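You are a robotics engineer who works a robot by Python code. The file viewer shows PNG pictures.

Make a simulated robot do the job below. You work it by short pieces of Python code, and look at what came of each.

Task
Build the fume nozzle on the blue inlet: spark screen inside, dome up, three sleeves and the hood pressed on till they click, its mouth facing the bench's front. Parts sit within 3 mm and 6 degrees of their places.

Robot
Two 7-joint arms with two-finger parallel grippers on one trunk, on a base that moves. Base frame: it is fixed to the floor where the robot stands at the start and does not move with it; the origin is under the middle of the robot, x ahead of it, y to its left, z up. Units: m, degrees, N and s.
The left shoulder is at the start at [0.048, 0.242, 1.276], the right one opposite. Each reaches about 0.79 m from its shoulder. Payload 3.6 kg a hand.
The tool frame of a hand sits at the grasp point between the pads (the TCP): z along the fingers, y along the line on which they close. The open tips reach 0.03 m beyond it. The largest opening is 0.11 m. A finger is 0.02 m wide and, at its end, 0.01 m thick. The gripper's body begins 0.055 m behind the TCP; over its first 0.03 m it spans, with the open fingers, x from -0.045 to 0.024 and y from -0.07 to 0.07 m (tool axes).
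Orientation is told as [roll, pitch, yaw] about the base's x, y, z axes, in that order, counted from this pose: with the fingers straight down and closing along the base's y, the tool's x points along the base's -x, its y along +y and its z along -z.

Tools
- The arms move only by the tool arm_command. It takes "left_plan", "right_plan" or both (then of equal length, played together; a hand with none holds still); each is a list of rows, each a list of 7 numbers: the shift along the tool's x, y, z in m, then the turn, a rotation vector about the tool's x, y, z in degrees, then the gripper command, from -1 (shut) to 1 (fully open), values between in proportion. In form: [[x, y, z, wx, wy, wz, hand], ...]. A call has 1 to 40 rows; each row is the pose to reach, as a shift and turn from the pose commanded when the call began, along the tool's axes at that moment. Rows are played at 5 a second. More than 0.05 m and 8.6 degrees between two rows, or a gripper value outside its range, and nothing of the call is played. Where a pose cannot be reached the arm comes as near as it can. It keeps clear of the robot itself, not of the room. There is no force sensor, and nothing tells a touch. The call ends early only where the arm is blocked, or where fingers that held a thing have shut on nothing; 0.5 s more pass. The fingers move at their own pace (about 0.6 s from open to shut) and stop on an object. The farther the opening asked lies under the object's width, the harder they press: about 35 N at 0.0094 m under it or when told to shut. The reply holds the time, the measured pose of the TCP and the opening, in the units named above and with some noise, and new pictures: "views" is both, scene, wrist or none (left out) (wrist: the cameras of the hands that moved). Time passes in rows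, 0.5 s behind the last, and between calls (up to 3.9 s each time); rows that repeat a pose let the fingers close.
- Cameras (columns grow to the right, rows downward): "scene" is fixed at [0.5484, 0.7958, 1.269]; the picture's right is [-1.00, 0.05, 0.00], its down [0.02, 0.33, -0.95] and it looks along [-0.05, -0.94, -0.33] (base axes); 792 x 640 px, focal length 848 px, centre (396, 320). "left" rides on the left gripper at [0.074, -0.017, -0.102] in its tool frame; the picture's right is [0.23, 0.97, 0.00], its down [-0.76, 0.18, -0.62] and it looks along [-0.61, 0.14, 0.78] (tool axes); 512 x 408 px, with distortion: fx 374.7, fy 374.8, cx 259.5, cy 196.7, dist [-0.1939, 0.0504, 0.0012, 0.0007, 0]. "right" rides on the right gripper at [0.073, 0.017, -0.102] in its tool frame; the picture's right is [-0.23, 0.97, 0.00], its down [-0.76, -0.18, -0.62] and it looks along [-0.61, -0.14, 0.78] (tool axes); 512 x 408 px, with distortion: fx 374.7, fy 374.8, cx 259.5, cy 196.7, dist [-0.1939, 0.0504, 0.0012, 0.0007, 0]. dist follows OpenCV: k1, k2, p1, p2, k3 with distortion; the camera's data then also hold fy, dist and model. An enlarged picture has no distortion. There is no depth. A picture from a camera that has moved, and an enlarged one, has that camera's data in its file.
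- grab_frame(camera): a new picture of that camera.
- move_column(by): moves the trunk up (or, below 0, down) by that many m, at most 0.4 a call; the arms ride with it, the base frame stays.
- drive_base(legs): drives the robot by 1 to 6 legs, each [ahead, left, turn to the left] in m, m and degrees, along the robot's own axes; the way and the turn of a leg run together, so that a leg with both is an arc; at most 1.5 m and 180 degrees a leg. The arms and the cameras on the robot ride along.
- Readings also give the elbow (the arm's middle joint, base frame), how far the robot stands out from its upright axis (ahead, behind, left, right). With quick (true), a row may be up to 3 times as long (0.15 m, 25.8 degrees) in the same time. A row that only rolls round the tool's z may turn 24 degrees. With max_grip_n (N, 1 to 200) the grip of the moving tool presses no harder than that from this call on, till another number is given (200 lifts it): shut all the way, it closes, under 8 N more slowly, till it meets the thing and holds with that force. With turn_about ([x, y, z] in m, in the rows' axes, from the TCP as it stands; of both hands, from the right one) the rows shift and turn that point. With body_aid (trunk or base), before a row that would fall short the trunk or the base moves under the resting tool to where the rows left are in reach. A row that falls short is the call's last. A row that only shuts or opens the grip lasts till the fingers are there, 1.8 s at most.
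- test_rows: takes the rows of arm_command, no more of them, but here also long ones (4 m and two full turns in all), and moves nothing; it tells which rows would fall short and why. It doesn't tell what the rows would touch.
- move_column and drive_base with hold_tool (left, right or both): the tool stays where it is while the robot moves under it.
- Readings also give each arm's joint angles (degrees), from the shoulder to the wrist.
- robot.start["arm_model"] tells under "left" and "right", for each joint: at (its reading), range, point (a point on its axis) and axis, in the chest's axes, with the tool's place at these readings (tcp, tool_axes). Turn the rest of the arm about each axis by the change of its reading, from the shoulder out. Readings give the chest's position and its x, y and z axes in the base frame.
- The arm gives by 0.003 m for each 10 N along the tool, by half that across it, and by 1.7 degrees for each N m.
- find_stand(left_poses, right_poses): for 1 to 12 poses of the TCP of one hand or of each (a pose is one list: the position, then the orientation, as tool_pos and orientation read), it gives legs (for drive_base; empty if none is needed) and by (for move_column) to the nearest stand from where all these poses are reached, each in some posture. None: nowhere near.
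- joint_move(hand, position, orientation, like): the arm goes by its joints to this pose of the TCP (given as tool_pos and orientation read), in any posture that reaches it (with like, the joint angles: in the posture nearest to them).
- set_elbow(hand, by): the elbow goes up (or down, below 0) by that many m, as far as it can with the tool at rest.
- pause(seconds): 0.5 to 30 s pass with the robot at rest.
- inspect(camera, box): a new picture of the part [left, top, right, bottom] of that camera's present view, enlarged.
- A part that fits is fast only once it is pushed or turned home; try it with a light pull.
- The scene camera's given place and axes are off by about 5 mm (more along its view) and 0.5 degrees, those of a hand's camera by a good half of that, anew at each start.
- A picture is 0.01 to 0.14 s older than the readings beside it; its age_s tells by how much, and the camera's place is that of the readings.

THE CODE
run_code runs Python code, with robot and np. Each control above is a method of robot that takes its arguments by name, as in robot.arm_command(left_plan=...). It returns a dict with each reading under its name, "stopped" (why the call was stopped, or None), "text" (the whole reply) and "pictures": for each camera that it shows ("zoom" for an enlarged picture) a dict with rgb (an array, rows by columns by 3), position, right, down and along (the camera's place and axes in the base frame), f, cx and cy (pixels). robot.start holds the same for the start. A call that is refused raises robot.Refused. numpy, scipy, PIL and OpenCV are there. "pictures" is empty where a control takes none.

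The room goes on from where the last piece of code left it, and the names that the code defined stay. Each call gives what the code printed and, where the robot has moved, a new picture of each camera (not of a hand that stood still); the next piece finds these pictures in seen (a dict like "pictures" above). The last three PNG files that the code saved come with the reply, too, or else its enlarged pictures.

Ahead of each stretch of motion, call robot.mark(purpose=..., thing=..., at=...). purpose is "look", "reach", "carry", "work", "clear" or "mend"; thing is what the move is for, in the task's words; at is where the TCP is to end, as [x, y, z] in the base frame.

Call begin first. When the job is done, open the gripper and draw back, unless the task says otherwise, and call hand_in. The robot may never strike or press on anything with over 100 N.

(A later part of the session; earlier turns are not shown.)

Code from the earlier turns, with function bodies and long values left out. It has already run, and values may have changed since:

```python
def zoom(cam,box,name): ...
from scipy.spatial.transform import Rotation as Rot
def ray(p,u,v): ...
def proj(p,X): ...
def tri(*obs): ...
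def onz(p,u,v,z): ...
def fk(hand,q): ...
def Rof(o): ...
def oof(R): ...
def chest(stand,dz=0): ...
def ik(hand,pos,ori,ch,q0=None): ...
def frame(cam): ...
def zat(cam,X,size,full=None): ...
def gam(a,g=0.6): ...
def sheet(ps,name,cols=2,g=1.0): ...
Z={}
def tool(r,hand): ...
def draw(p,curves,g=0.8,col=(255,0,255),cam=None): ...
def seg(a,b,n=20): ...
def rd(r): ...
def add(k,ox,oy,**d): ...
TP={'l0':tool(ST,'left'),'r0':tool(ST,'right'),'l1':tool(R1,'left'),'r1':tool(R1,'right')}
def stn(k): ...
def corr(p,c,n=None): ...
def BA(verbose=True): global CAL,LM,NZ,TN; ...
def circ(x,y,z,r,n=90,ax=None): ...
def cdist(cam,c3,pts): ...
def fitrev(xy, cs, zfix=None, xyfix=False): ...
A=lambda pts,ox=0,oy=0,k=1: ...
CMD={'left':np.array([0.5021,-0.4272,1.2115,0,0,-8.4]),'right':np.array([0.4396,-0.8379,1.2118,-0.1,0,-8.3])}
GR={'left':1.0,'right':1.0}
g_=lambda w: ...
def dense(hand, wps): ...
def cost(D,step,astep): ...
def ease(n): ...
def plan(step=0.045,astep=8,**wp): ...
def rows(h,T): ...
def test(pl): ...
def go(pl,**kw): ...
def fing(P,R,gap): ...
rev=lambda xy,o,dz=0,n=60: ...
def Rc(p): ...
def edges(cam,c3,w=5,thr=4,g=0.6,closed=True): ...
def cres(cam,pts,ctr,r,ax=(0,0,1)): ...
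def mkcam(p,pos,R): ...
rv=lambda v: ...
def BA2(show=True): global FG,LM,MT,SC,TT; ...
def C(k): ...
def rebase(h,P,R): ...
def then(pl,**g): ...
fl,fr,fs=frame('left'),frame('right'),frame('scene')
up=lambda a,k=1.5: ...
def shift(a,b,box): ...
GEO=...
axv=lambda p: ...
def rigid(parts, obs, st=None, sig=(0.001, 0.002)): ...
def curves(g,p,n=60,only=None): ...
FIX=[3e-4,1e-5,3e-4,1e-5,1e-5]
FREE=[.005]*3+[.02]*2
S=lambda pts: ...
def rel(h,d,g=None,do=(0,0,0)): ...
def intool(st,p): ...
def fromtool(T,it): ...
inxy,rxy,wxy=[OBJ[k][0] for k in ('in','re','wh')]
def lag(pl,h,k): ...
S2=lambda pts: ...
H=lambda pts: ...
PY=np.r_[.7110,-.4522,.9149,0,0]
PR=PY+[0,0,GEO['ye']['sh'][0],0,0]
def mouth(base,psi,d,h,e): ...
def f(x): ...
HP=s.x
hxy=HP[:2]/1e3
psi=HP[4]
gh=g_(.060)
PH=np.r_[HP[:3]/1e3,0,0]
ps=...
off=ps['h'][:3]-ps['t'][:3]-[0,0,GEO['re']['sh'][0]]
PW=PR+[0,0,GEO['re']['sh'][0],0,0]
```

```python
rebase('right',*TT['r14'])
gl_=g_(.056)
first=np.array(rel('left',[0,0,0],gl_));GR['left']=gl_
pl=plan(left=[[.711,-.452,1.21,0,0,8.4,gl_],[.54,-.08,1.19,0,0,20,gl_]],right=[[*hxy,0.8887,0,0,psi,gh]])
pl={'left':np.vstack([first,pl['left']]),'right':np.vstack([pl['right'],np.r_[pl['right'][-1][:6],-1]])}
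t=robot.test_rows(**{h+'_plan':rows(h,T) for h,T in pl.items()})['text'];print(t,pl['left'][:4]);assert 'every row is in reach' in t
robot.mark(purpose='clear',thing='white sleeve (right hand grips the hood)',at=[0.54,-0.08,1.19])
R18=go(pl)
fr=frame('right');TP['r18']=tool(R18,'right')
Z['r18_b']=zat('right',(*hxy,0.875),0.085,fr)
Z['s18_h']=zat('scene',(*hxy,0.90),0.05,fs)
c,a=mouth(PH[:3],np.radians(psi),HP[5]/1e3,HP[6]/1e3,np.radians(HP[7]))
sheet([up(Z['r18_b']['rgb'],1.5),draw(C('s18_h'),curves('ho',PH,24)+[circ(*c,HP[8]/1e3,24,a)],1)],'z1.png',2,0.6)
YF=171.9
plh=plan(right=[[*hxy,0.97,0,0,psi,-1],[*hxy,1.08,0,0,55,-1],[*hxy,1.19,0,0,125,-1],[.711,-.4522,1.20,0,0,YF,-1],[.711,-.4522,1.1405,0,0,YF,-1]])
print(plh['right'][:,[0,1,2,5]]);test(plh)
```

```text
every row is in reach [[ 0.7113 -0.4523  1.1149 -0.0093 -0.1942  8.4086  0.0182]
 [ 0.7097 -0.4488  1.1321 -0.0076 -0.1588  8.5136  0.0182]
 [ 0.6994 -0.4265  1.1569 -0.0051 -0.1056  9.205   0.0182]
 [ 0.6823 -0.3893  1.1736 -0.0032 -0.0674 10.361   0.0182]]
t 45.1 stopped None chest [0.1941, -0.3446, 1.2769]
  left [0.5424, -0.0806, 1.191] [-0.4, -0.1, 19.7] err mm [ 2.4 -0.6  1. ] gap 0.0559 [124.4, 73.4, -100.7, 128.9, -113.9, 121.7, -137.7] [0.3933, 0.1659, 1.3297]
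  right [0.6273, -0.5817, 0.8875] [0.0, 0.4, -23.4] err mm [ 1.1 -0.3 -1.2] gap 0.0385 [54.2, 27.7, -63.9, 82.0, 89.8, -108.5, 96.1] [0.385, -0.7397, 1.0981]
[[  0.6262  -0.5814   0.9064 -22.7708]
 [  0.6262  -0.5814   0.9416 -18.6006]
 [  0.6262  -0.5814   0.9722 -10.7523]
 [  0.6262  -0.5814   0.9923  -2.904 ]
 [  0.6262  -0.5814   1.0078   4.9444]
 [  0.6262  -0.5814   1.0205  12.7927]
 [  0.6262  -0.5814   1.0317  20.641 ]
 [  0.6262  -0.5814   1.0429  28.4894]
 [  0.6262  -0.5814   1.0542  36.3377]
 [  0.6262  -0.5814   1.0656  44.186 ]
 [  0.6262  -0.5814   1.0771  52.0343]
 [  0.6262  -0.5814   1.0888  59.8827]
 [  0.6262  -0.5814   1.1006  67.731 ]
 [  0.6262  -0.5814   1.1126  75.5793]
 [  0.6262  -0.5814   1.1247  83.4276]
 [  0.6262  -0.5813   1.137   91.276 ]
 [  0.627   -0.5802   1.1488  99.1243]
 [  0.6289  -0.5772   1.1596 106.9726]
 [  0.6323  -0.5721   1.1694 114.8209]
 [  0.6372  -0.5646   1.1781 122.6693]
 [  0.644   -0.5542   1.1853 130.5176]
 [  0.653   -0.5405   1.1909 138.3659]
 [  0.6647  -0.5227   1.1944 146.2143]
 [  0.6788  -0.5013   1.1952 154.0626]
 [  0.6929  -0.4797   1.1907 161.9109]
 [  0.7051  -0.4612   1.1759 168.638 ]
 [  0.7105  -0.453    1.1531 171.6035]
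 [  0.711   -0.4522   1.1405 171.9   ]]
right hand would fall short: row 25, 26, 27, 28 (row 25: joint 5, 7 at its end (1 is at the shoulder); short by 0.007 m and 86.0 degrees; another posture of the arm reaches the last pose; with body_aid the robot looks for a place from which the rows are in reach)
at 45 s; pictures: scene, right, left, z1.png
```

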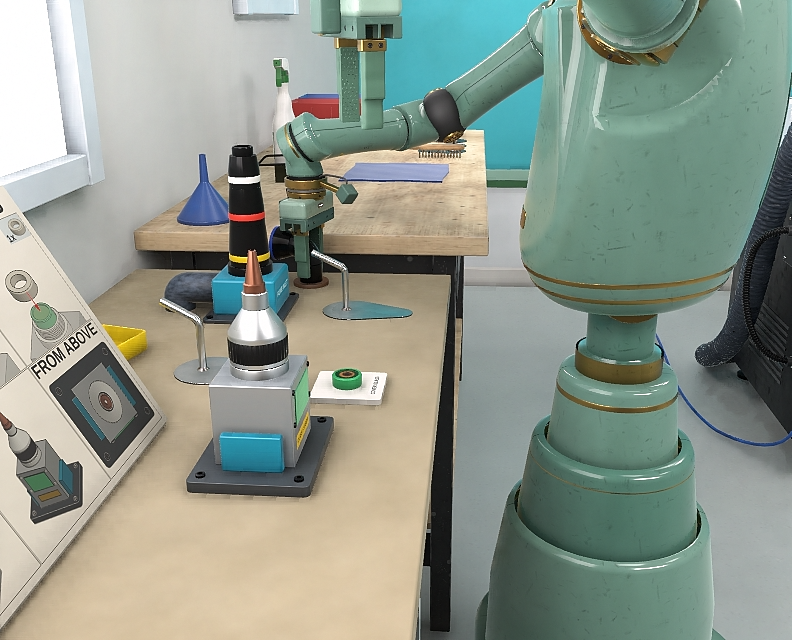

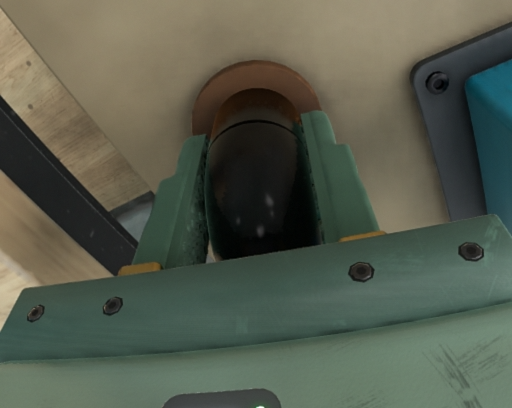

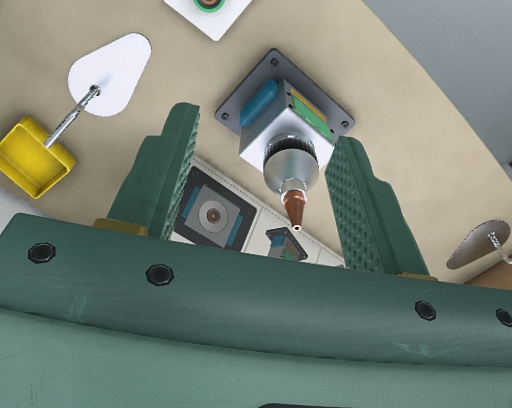

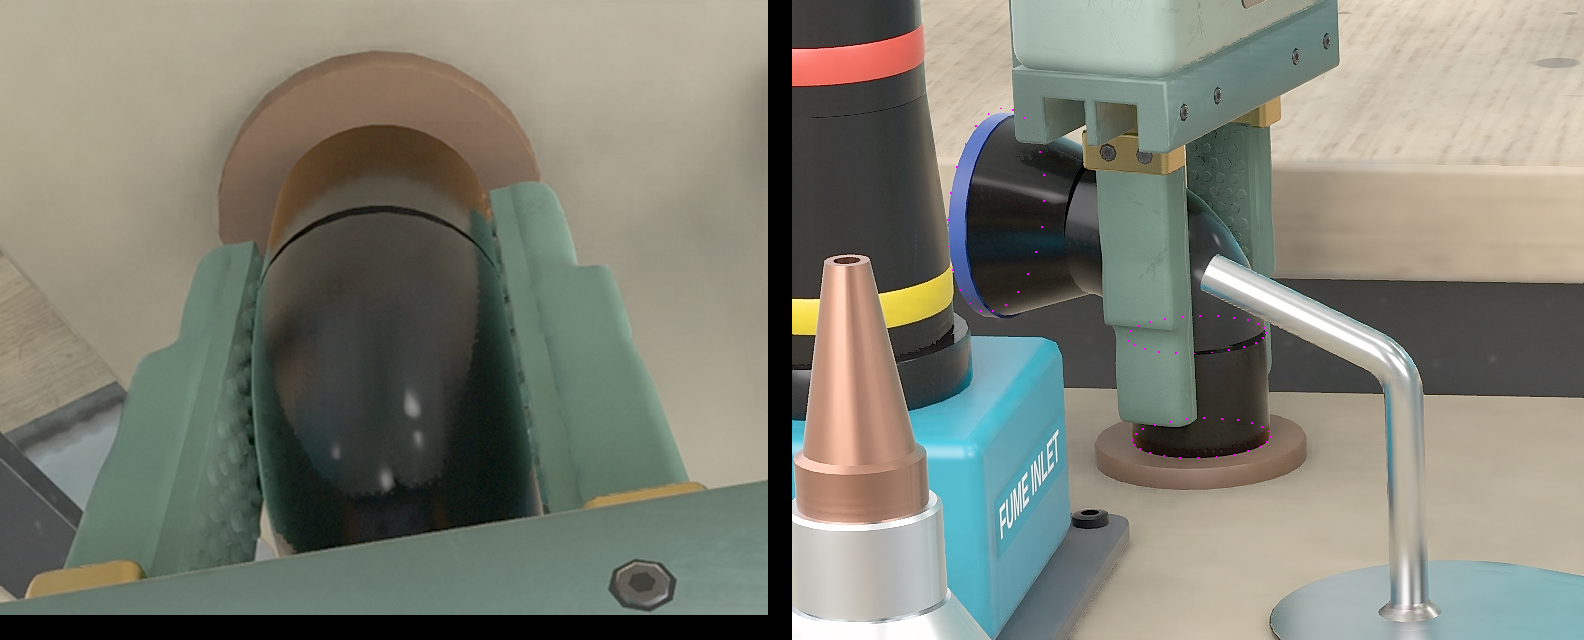

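```python
def rows(h,T):
    P,R=CMD[h][:3],Rof(CMD[h][3:]);out=[];prev=np.zeros(3)
    for w in np.array(T,float):
        v=Rot.from_matrix(R.T@Rof(w[3:6])).as_rotvec(degrees=True);n=np.linalg.norm(v)
        if n>1e-6:
            v2=v*(n-360)/n
            if np.linalg.norm(v2-prev)<np.linalg.norm(v-prev): v=v2
        prev=v;out.append([*map(float,R.T@(w[:3]-P)),*map(float,v),float(np.clip(w[6],-1,1))])
    return out
plh=plan(step=0.035,astep=8.3,right=[[*hxy,0.935,0,0,psi,-1],[*hxy,0.98,0,0,psi+8,-1],[*hxy,1.08,0,0,55,-1],[*hxy,1.18,0,0,120,-1],[.711,-.4522,1.195,0,0,YF,-1],[.711,-.4522,1.1415,0,0,YF,-1]])
print(np.array(rows('right',plh['right'])).round(3));test(plh)
test({'right':np.vstack([plh['right'],[.711,-.4522,1.11,0,0,YF,-1],[.711,-.4522,1.22,0,0,YF,1]])})
```

```text
[[   0.       0.      -0.014    0.       0.      -0.096   -1.   ]
 [  -0.      -0.      -0.041    0.       0.      -1.062   -1.   ]
 [  -0.      -0.      -0.075    0.       0.      -5.61    -1.   ]
 [   0.      -0.      -0.094    0.       0.     -13.791   -1.   ]
 [  -0.      -0.      -0.109    0.       0.     -21.972   -1.   ]
 [   0.       0.      -0.122    0.       0.     -30.153   -1.   ]
 [   0.       0.      -0.134    0.       0.     -38.334   -1.   ]
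 [   0.      -0.      -0.146    0.       0.     -46.515   -1.   ]
 [   0.       0.      -0.158    0.       0.     -54.696   -1.   ]
 [   0.       0.      -0.17     0.       0.     -62.877   -1.   ]
 [   0.       0.      -0.182    0.       0.     -71.058   -1.   ]
 [   0.       0.      -0.194    0.       0.     -79.239   -1.   ]
 [   0.       0.      -0.206    0.       0.     -87.419   -1.   ]
 [   0.       0.      -0.218   -0.      -0.     -95.6     -1.   ]
 [   0.       0.      -0.231   -0.      -0.    -103.781   -1.   ]
 [  -0.       0.      -0.243   -0.      -0.    -111.962   -1.   ]
 [  -0.       0.002   -0.255   -0.      -0.    -120.143   -1.   ]
 [  -0.001    0.006   -0.266   -0.      -0.    -128.324   -1.   ]
 [  -0.002    0.013   -0.275   -0.      -0.    -136.505   -1.   ]
 [  -0.004    0.023   -0.284   -0.      -0.    -144.686   -1.   ]
 [  -0.007    0.037   -0.29    -0.      -0.    -152.867   -1.   ]
 [  -0.01     0.054   -0.295   -0.      -0.    -161.048   -1.   ]
 [  -0.013    0.076   -0.299   -0.      -0.    -169.229   -1.   ]
 [  -0.018    0.1     -0.3     -0.      -0.    -177.41    -1.   ]
 [  -0.022    0.124   -0.295   -0.      -0.    -185.59    -1.   ]
 [  -0.026    0.144   -0.281   -0.      -0.    -192.495   -1.   ]
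 [  -0.027    0.151   -0.263   -0.      -0.    -194.904   -1.   ]
 [  -0.027    0.152   -0.253   -0.      -0.    -195.149   -1.   ]]
every row is in reach
every row is in reach
at 45 s; pictures: scene
```

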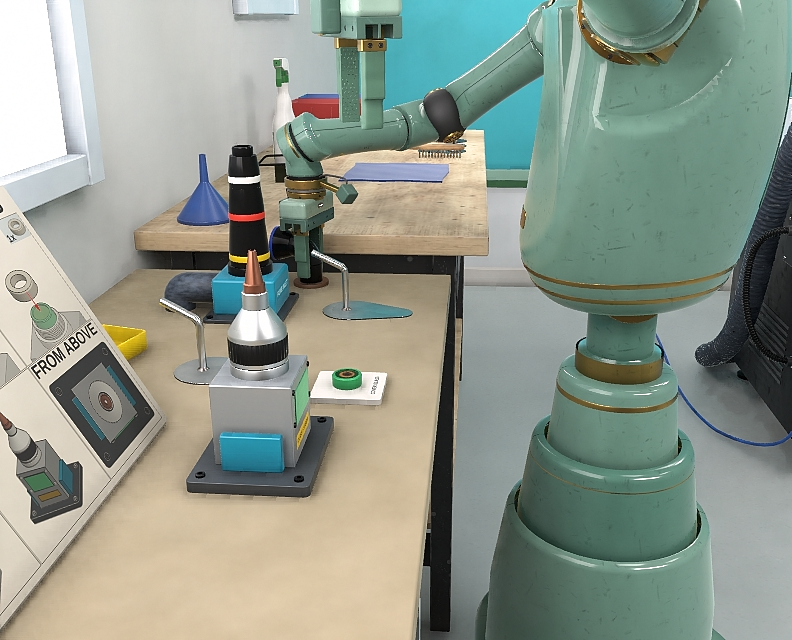

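```python
T=plh['right'];T=np.vstack([rel('right',[0,0,.006]),rel('right',[0,0,.02]),T[1:]])
robot.mark(purpose='carry',thing="hood onto the white sleeve, mouth to the bench's front",at=[0.711,-0.4522,1.1415])
R19=go({'right':T})
fr=frame('right');TP['r19']=tool(R19,'right')
Z['r19_b']=zat('right',(*inxy,1.10),0.085,fr)
Z['s19_b']=zat('scene',(inxy[0]-.01,inxy[1],1.125),0.05,fs)
sheet([up(draw(C('r19_b'),curves('wh',PW,24,['sh','bandtop'])+[LM['IA'],LM['IB']],1),2)],'z1.png',1,0.5)
sheet([up(draw(C('s19_b'),curves('wh',PW,24,['sh']),1)[40:640,200:700],2)],'z2.png',1,0.7)
```

```text
t 51.3 stopped None chest [0.1942, -0.3442, 1.2771]
  right [0.7127, -0.4528, 1.1419] [-0.3, 0.1, 171.8] err mm [ 1.7 -0.6  0.4] gap 0.0385 [87.6, 2.7, -63.2, 58.4, 122.0, -138.0, -76.9] [0.4875, -0.6197, 1.2526]
at 51 s; pictures: scene, right, z1.png, z2.png
```

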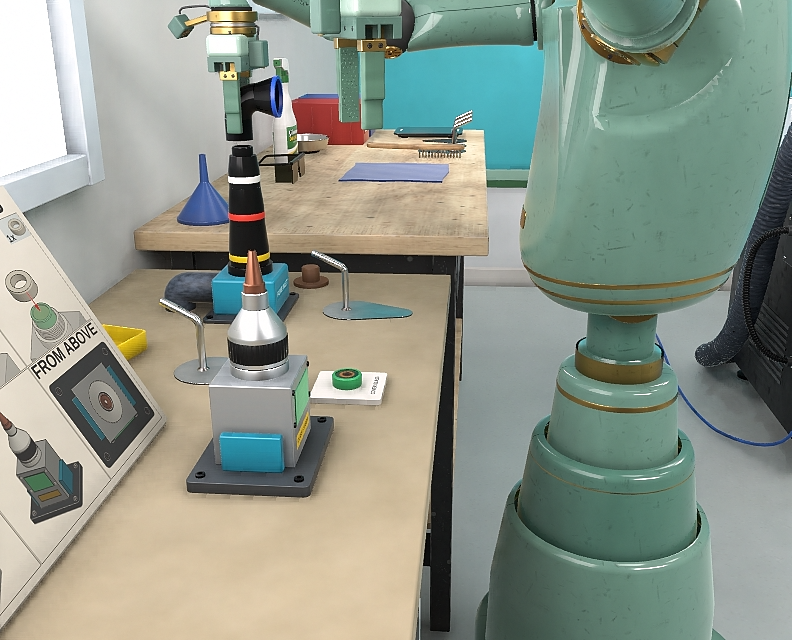

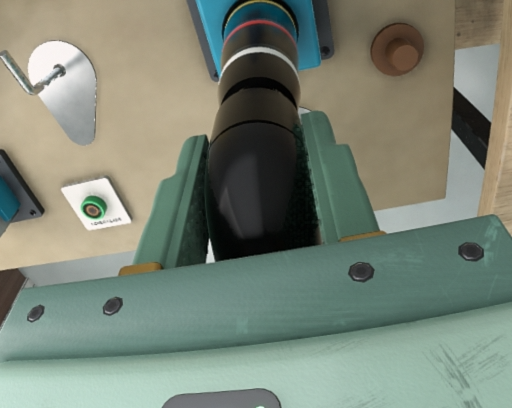

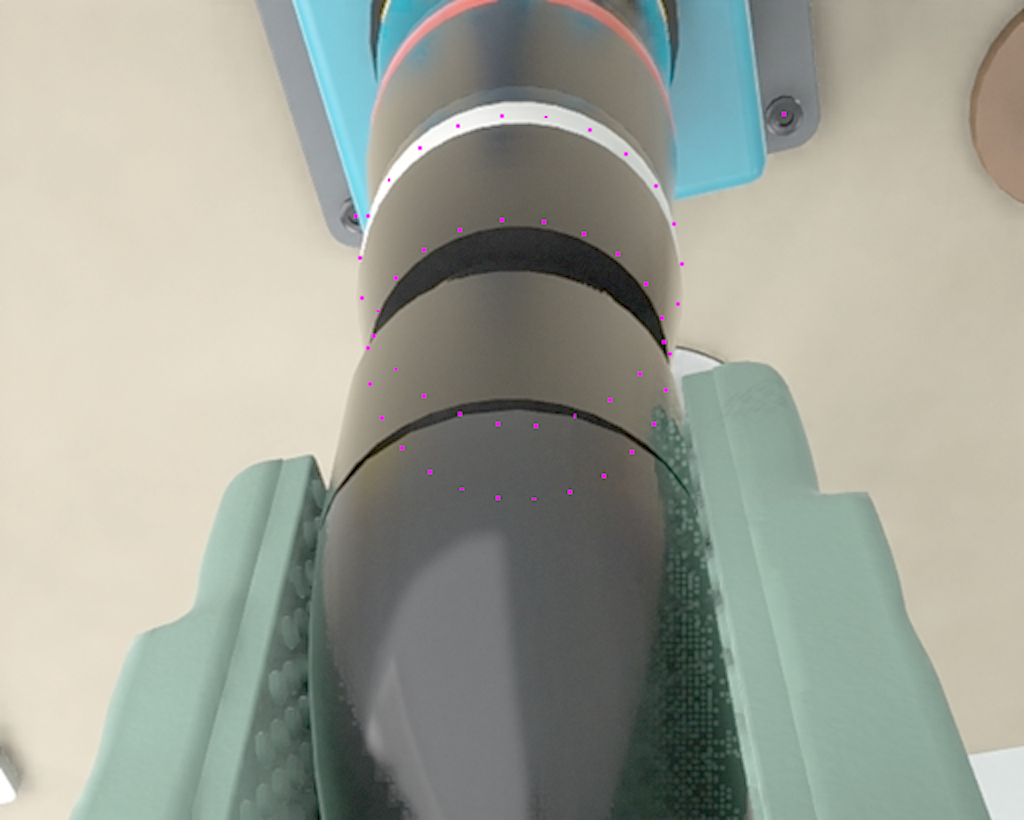

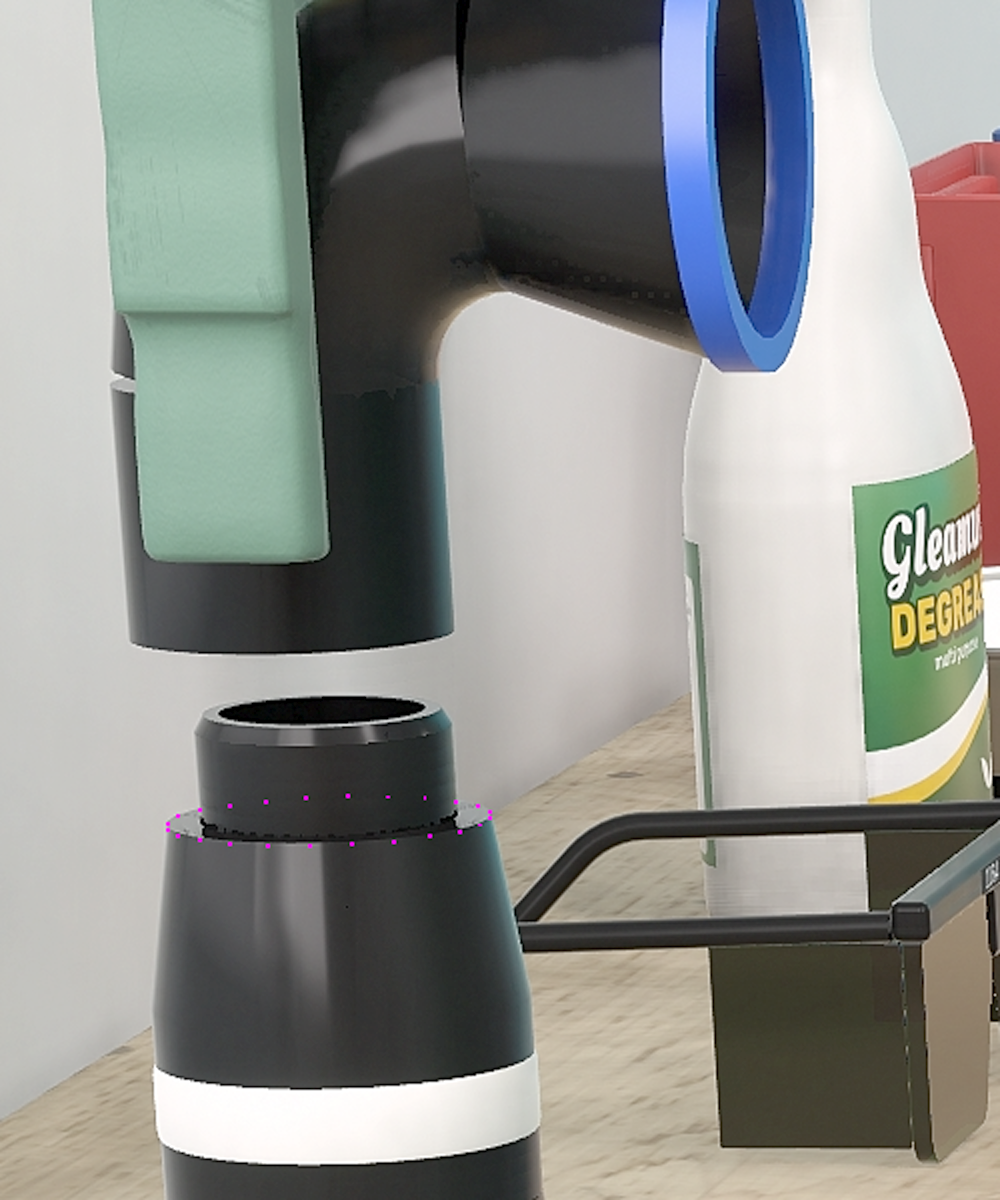

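```python
ps=rigid({'t':('wh',PW,FIX),'h':('ho',[.714,-.452,1.099,0,0],FREE)},[
('t','bandtop','r19_b',H([(520,124),(410,167),(630,167)])),('t','sh','r19_b',H([(520,226),(420,262),(620,262),(373,325),(668,335)])),
('lm','IA','r19_b',H([(785,117)])),
('t','spig','r19_b',S2([(193,733),(452,724),(320,746)])),('t','bore','r19_b',S2([(217,714),(426,707),(320,725)])),('t','sh','r19_b',S2([(167,826),(491,814),(320,844)])),
('h','bot','r19_b',H([(518,271),(420,298),(620,301),(375,338),(665,352)])),('h','seam','r19_b',H([(515,398),(400,428),(630,430),(331,492),(690,487)])),
('h','seam','s19_b',S2([(111,387),(439,381)])),('h','bot','s19_b',S2([(129,641),(454,632),(290,654),(180,651),(400,645)]))]
 if False else [
('t','bandtop','r19_b',H([(520,124),(410,167),(630,167)])),('t','sh','r19_b',H([(520,226),(420,262),(620,262),(373,325),(668,335)])),
('lm','IA','r19_b',H([(785,117)])),
('t','spig','s19_b',S2([(193,733),(452,724),(320,746)])),('t','bore','s19_b',S2([(217,714),(426,707),(320,725)])),('t','sh','s19_b',S2([(167,826),(491,814),(320,844)])),
('h','bot','r19_b',H([(518,271),(420,298),(620,301),(375,338),(665,352)])),('h','seam','r19_b',H([(515,398),(400,428),(630,430),(331,492),(690,487)])),
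('h','seam','s19_b',S2([(111,387),(439,381)])),('h','bot','s19_b',S2([(129,641),(454,632),(290,654),(180,651),(400,645)]))],'r19')
off=ps['h'][:3]-ps['t'][:3]-[0,0,GEO['wh']['sh'][0]];print('offset',off*1000)
Z['s19_m']=zat('scene',(inxy[0]-.04,inxy[1],1.17),0.05,fs)
ims=[]
for yy in (YF-4,YF,YF+4):
    c,a=mouth(ps['h'][:3],np.radians(yy),HP[5]/1e3,.0608,0)
    ims.append(up(draw(C('s19_m'),[circ(*c,.0285,40,a)],1,(255,255,0))[130:480,380:580],2.4))
sheet(ims,'z1.png',3,0.8)
```

```text
rms 0.87
tool [ 0.7132 -0.4531  1.1416] [ -0.3384   0.1678 171.7777] reading [ 0.7127 -0.4528  1.1419]
t [ 0.7109 -0.4522  1.0314] tilt [ 0. -0.] in tool [-0.0027  0.0001  0.1101]
h [ 0.7143 -0.4533  1.0994] tilt [ 0.36 -0.33] in tool [0.001  0.0003 0.0421]
offset [ 3.313  -1.0957 22.2378]
at 51 s; pictures: z1.png
```

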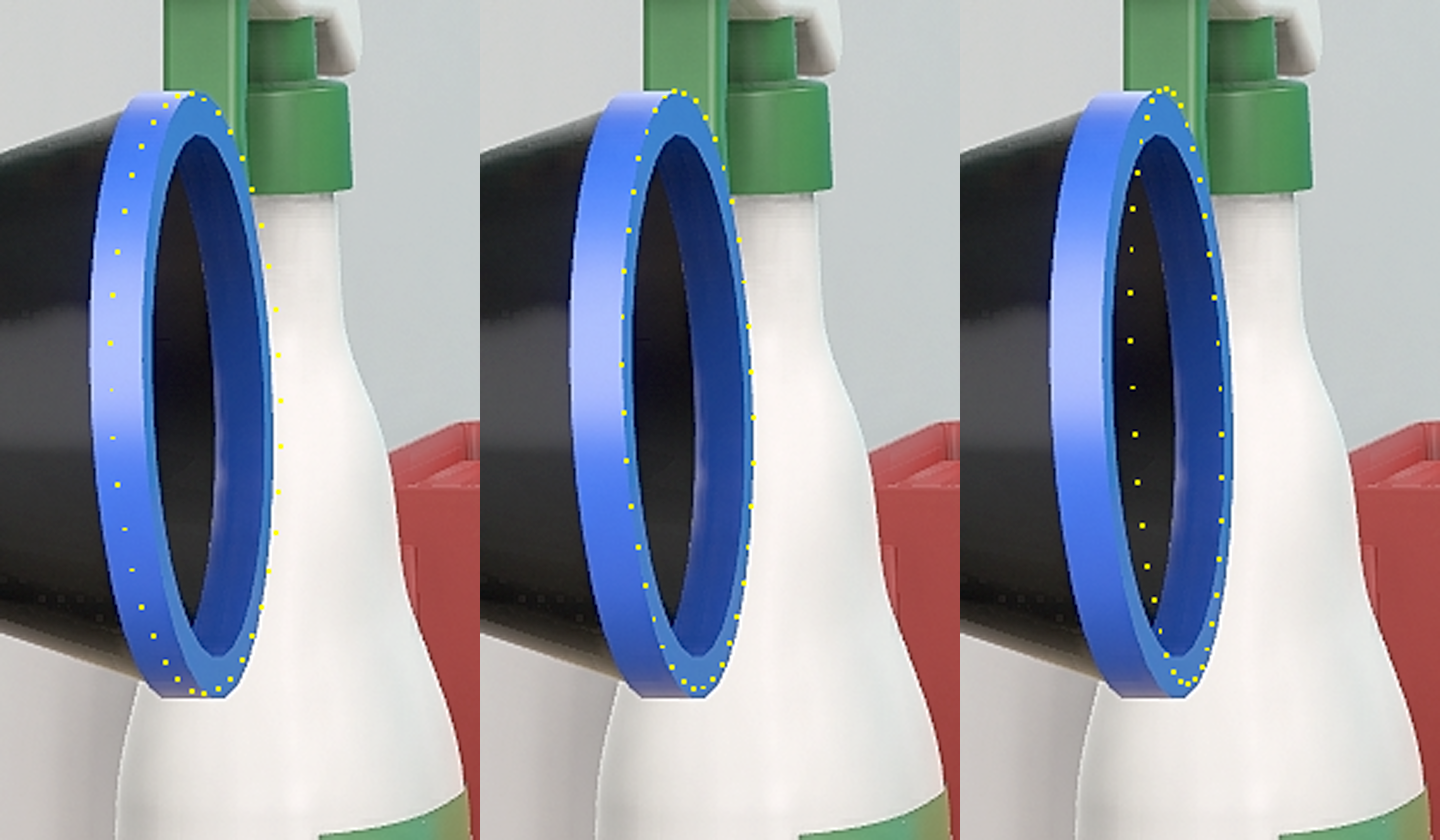

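```python
rebase('right',*TT['r19'])
robot.mark(purpose='work',thing='press the hood on till it clicks',at=[0.710,-0.452,1.119])
R20=go({'right':np.array([rel('right',[-.0022,.0007,-.002])]+[rel('right',[-.0029,.0009,-d]) for d in (.006,.011,.016,.021,.026,.0292)])})
Z['s20_b']=zat('scene',(inxy[0]-.01,inxy[1],1.125),0.05,fs)
PHo=PW+[0,0,GEO['wh']['sh'][0],0,0]
c,a=mouth(PHo[:3],np.radians(YF),HP[5]/1e3,.0606,0)
sheet([up(draw(C('s20_b'),curves('ho',PHo,24)+[circ(*c,.0287,40,a)],1)[40:640,200:700],2)],'z2.png',1,0.7)
```

```text
t 53.0 stopped None chest [0.1933, -0.3433, 1.2784]
  right [0.7096, -0.4521, 1.1203] [-0.3, 0.5, 171.8] err mm [-0.7  0.1  7.9] gap 0.0385 [84.5, 3.3, -63.0, 60.4, 118.2, -135.7, -78.2] [0.4835, -0.6218, 1.2355]
at 53 s; pictures: scene, right, z2.png
```

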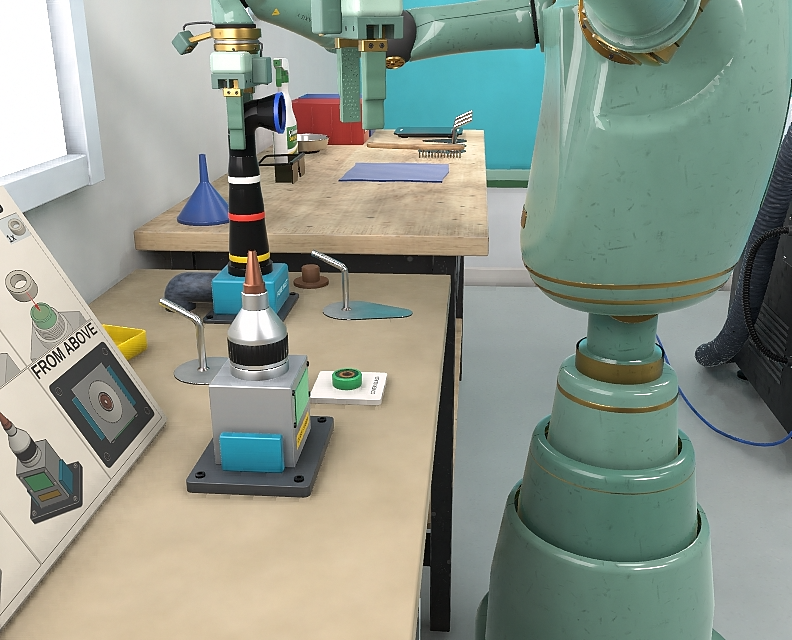

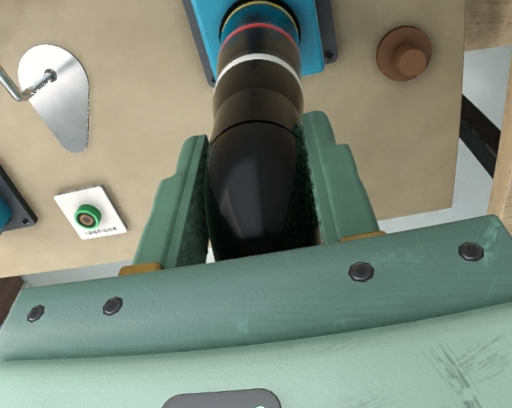

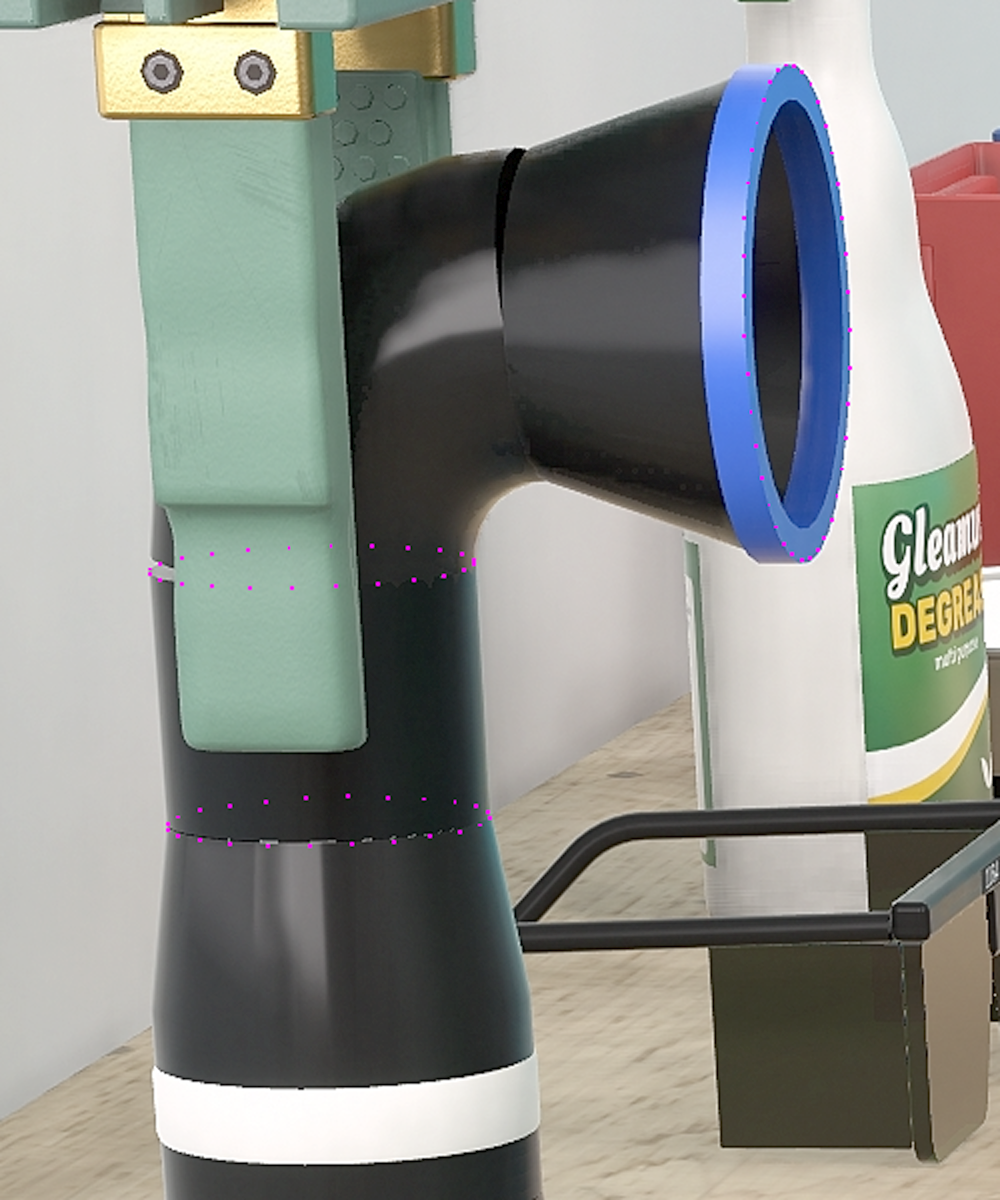

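```python
robot.mark(purpose='work',thing='light pull on the hood',at=[0.710,-0.452,1.123])
R21=go({'right':np.array([rel('right',[0,0,d]) for d in (.006,.0118)])})
Z['s21_b']=zat('scene',(inxy[0]-.01,inxy[1],1.125),0.05,fs)
def bluec(p):
    a=p['rgb'][65:330,540:635].astype(int);m=(a[...,2]>a[...,0]+40);ys,xs=np.nonzero(m);return xs.mean().round(2),ys.min(),ys.max()
print('mouth',bluec(Z['s20_b']),bluec(Z['s21_b']),'finger',shift(Z['s20_b'],Z['s21_b'],(250,45,360,110)))
sheet([up(draw(C('s21_b'),curves('ho',PHo,24)+[circ(*c,.0287,40,a)],1)[40:640,200:700],1.4)],'z2.png',1,0.7)
```

```text
t 53.7 stopped None chest [0.1954, -0.3442, 1.277]
  right [0.71, -0.4521, 1.1205] [-0.3, -0.1, 171.8] err mm [-0.3  0.1 -3.7] gap 0.0385 [84.9, 3.4, -63.3, 60.4, 119.4, -136.2, -77.6] [0.4854, -0.6222, 1.2358]
mouth (np.float64(46.49), np.int64(7), np.int64(256)) (np.float64(44.65), np.int64(5), np.int64(253)) finger [-2.9  -0.04]
at 54 s; pictures: scene, z2.png
```

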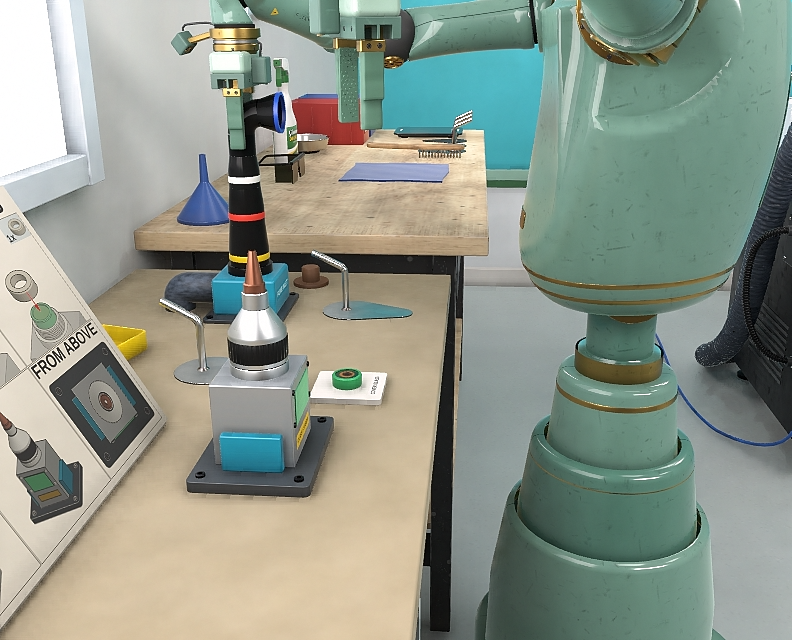

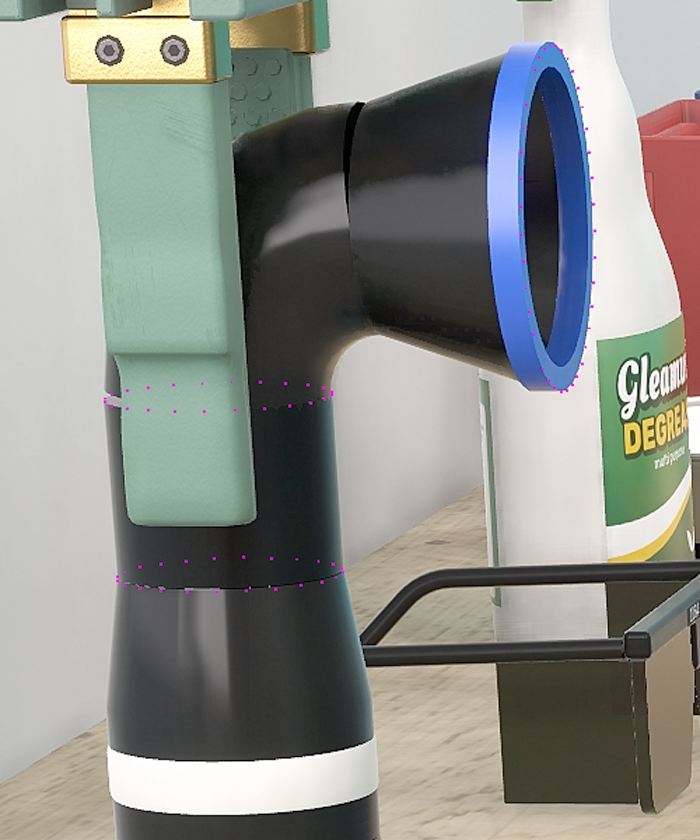

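```python
first=np.array(rel('right',[0,0,0],g_(.08)));g0=GR['right'];GR['right']=g_(.08)
pl=plan(step=0.04,right=[[.7103,-.4522,1.245,0,0,171.8,g_(.09)],[.58,-.56,1.245,0,0,165,1]])
pl={'right':np.vstack([first,pl['right']])}
t=robot.test_rows(right_plan=rows('right',pl['right']))['text'];print(t,pl['right'][:,[0,1,2,6]])
pl2=plan(step=0.04,right=[[.7103,-.4522,1.19,0,0,171.8,g_(.085)],[.7103,-.4522,1.245,0,0,171.8,g_(.095)],[.59,-.55,1.245,0,0,171.8,1]])
pl2={'right':np.vstack([first,pl2['right']])}
t=robot.test_rows(right_plan=rows('right',pl2['right']))['text'];print(t,pl2['right'][:,[0,1,2,6]])
assert 'every row is in reach' in t
robot.mark(purpose='clear',thing='hood',at=[0.59,-0.55,1.245])
R22=go(pl2)
Z['s22_a']=zat('scene',(inxy[0]-.01,inxy[1],1.125),0.05,fs)
Z['s22_b']=zat('scene',(*inxy,0.995),0.05,fs)
cv=curves('ho',PHo,24)+[circ(*c,.0287,40,a)]+curves('wh',PW,24,['bot','bandtop'])+curves('re',PR,24,['bot','bandtop'])+curves('ye',PY,24,['bot','bandtop'])
sheet([draw(C('s22_a'),cv,1),draw(C('s22_b'),cv,1)],'z1.png',2,0.7)
```

```text
every row is in reach [[ 0.7103 -0.4522  1.1242  0.4545]
 [ 0.7098 -0.4525  1.1378  0.4764]
 [ 0.7059 -0.4559  1.1647  0.5279]
 [ 0.6938 -0.4658  1.1949  0.607 ]
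 [ 0.6744 -0.4819  1.2178  0.6957]
 [ 0.6506 -0.5016  1.2324  0.784 ]
 [ 0.625  -0.5228  1.2406  0.8677]
 [ 0.6026 -0.5413  1.244   0.9355]
 [ 0.5875 -0.5538  1.2449  0.9788]
 [ 0.58   -0.56    1.245   1.    ]]
every row is in reach [[ 0.7103 -0.4522  1.1242  0.4545]
 [ 0.7103 -0.4522  1.139   0.4758]
 [ 0.7103 -0.4522  1.1687  0.5237]
 [ 0.7103 -0.4522  1.2058  0.6022]
 [ 0.6962 -0.4636  1.2331  0.7198]
 [ 0.668  -0.4866  1.2404  0.808 ]
 [ 0.6394 -0.5099  1.2435  0.8832]
 [ 0.6147 -0.5299  1.2447  0.943 ]
 [ 0.5982 -0.5433  1.245   0.9812]
 [ 0.59   -0.55    1.245   1.    ]]
t 56.6 stopped None chest [0.1936, -0.343, 1.2775]
  right [0.5882, -0.5497, 1.2456] [0.0, -0.2, 171.8] err mm [-1.8  0.3  0.6] gap 0.11 [107.2, 32.8, -78.0, 96.8, 155.3, -136.9, -61.4] [0.4229, -0.7673, 1.346]
at 57 s; pictures: scene, right, z1.png
```

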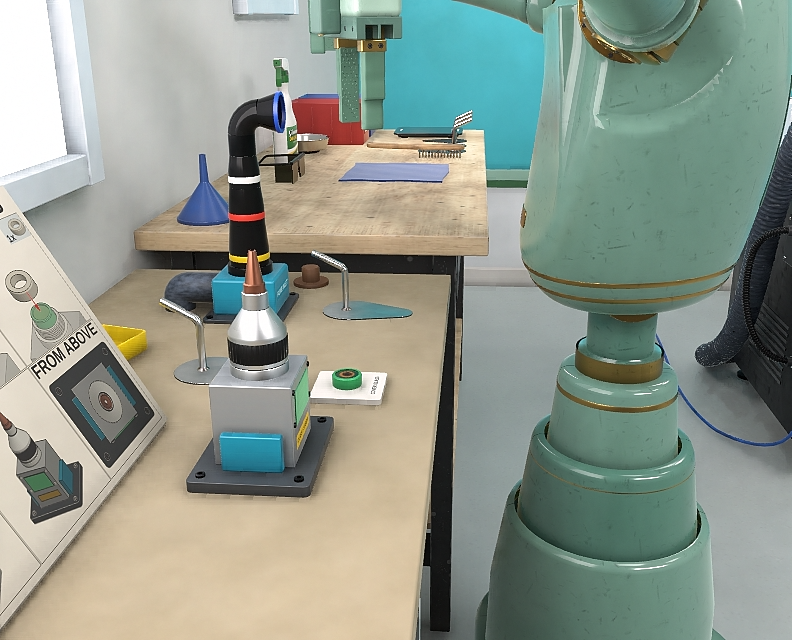

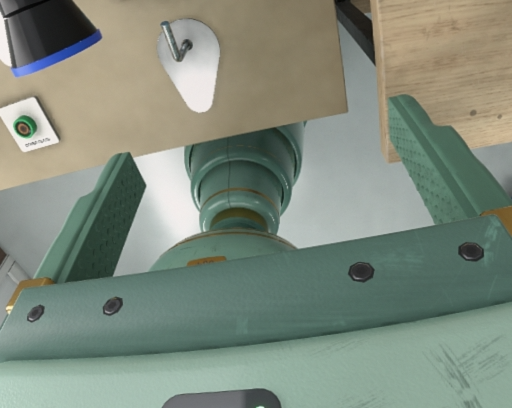

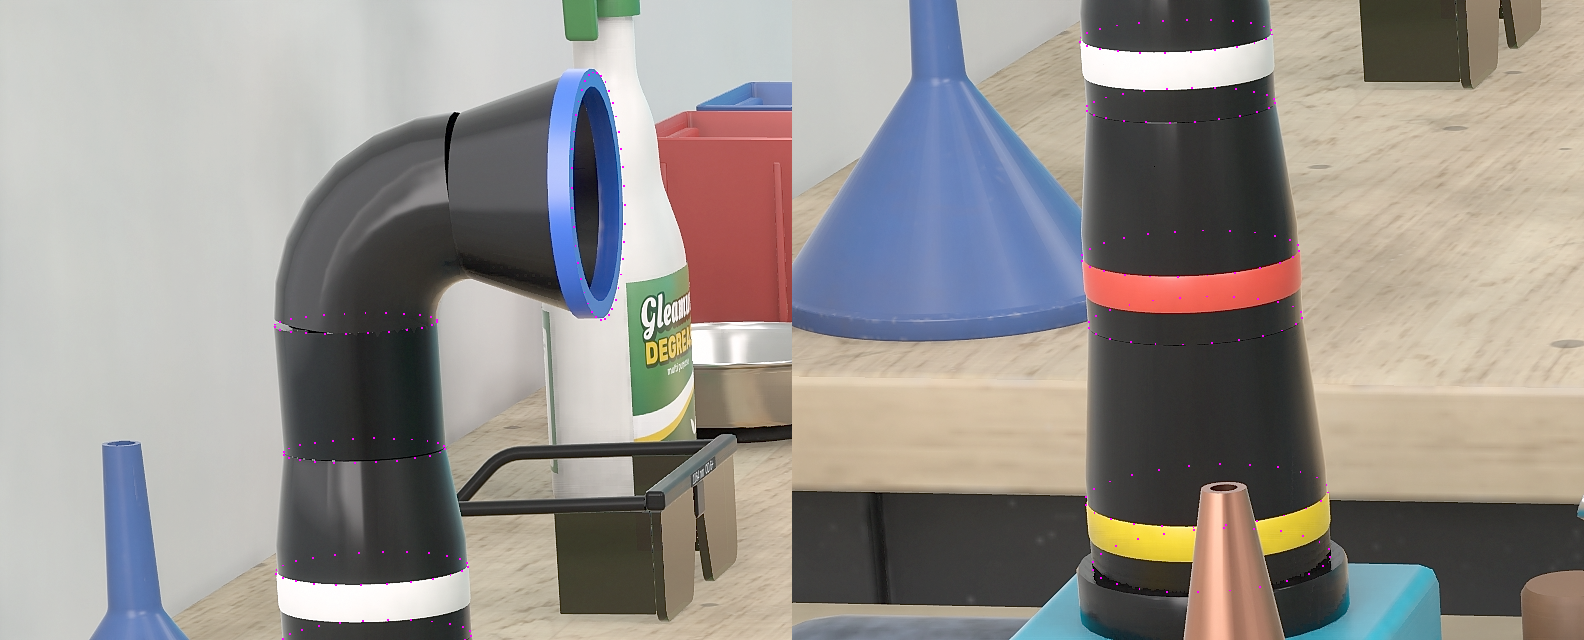

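Request:
hand_in()

```text
Handed in.
```

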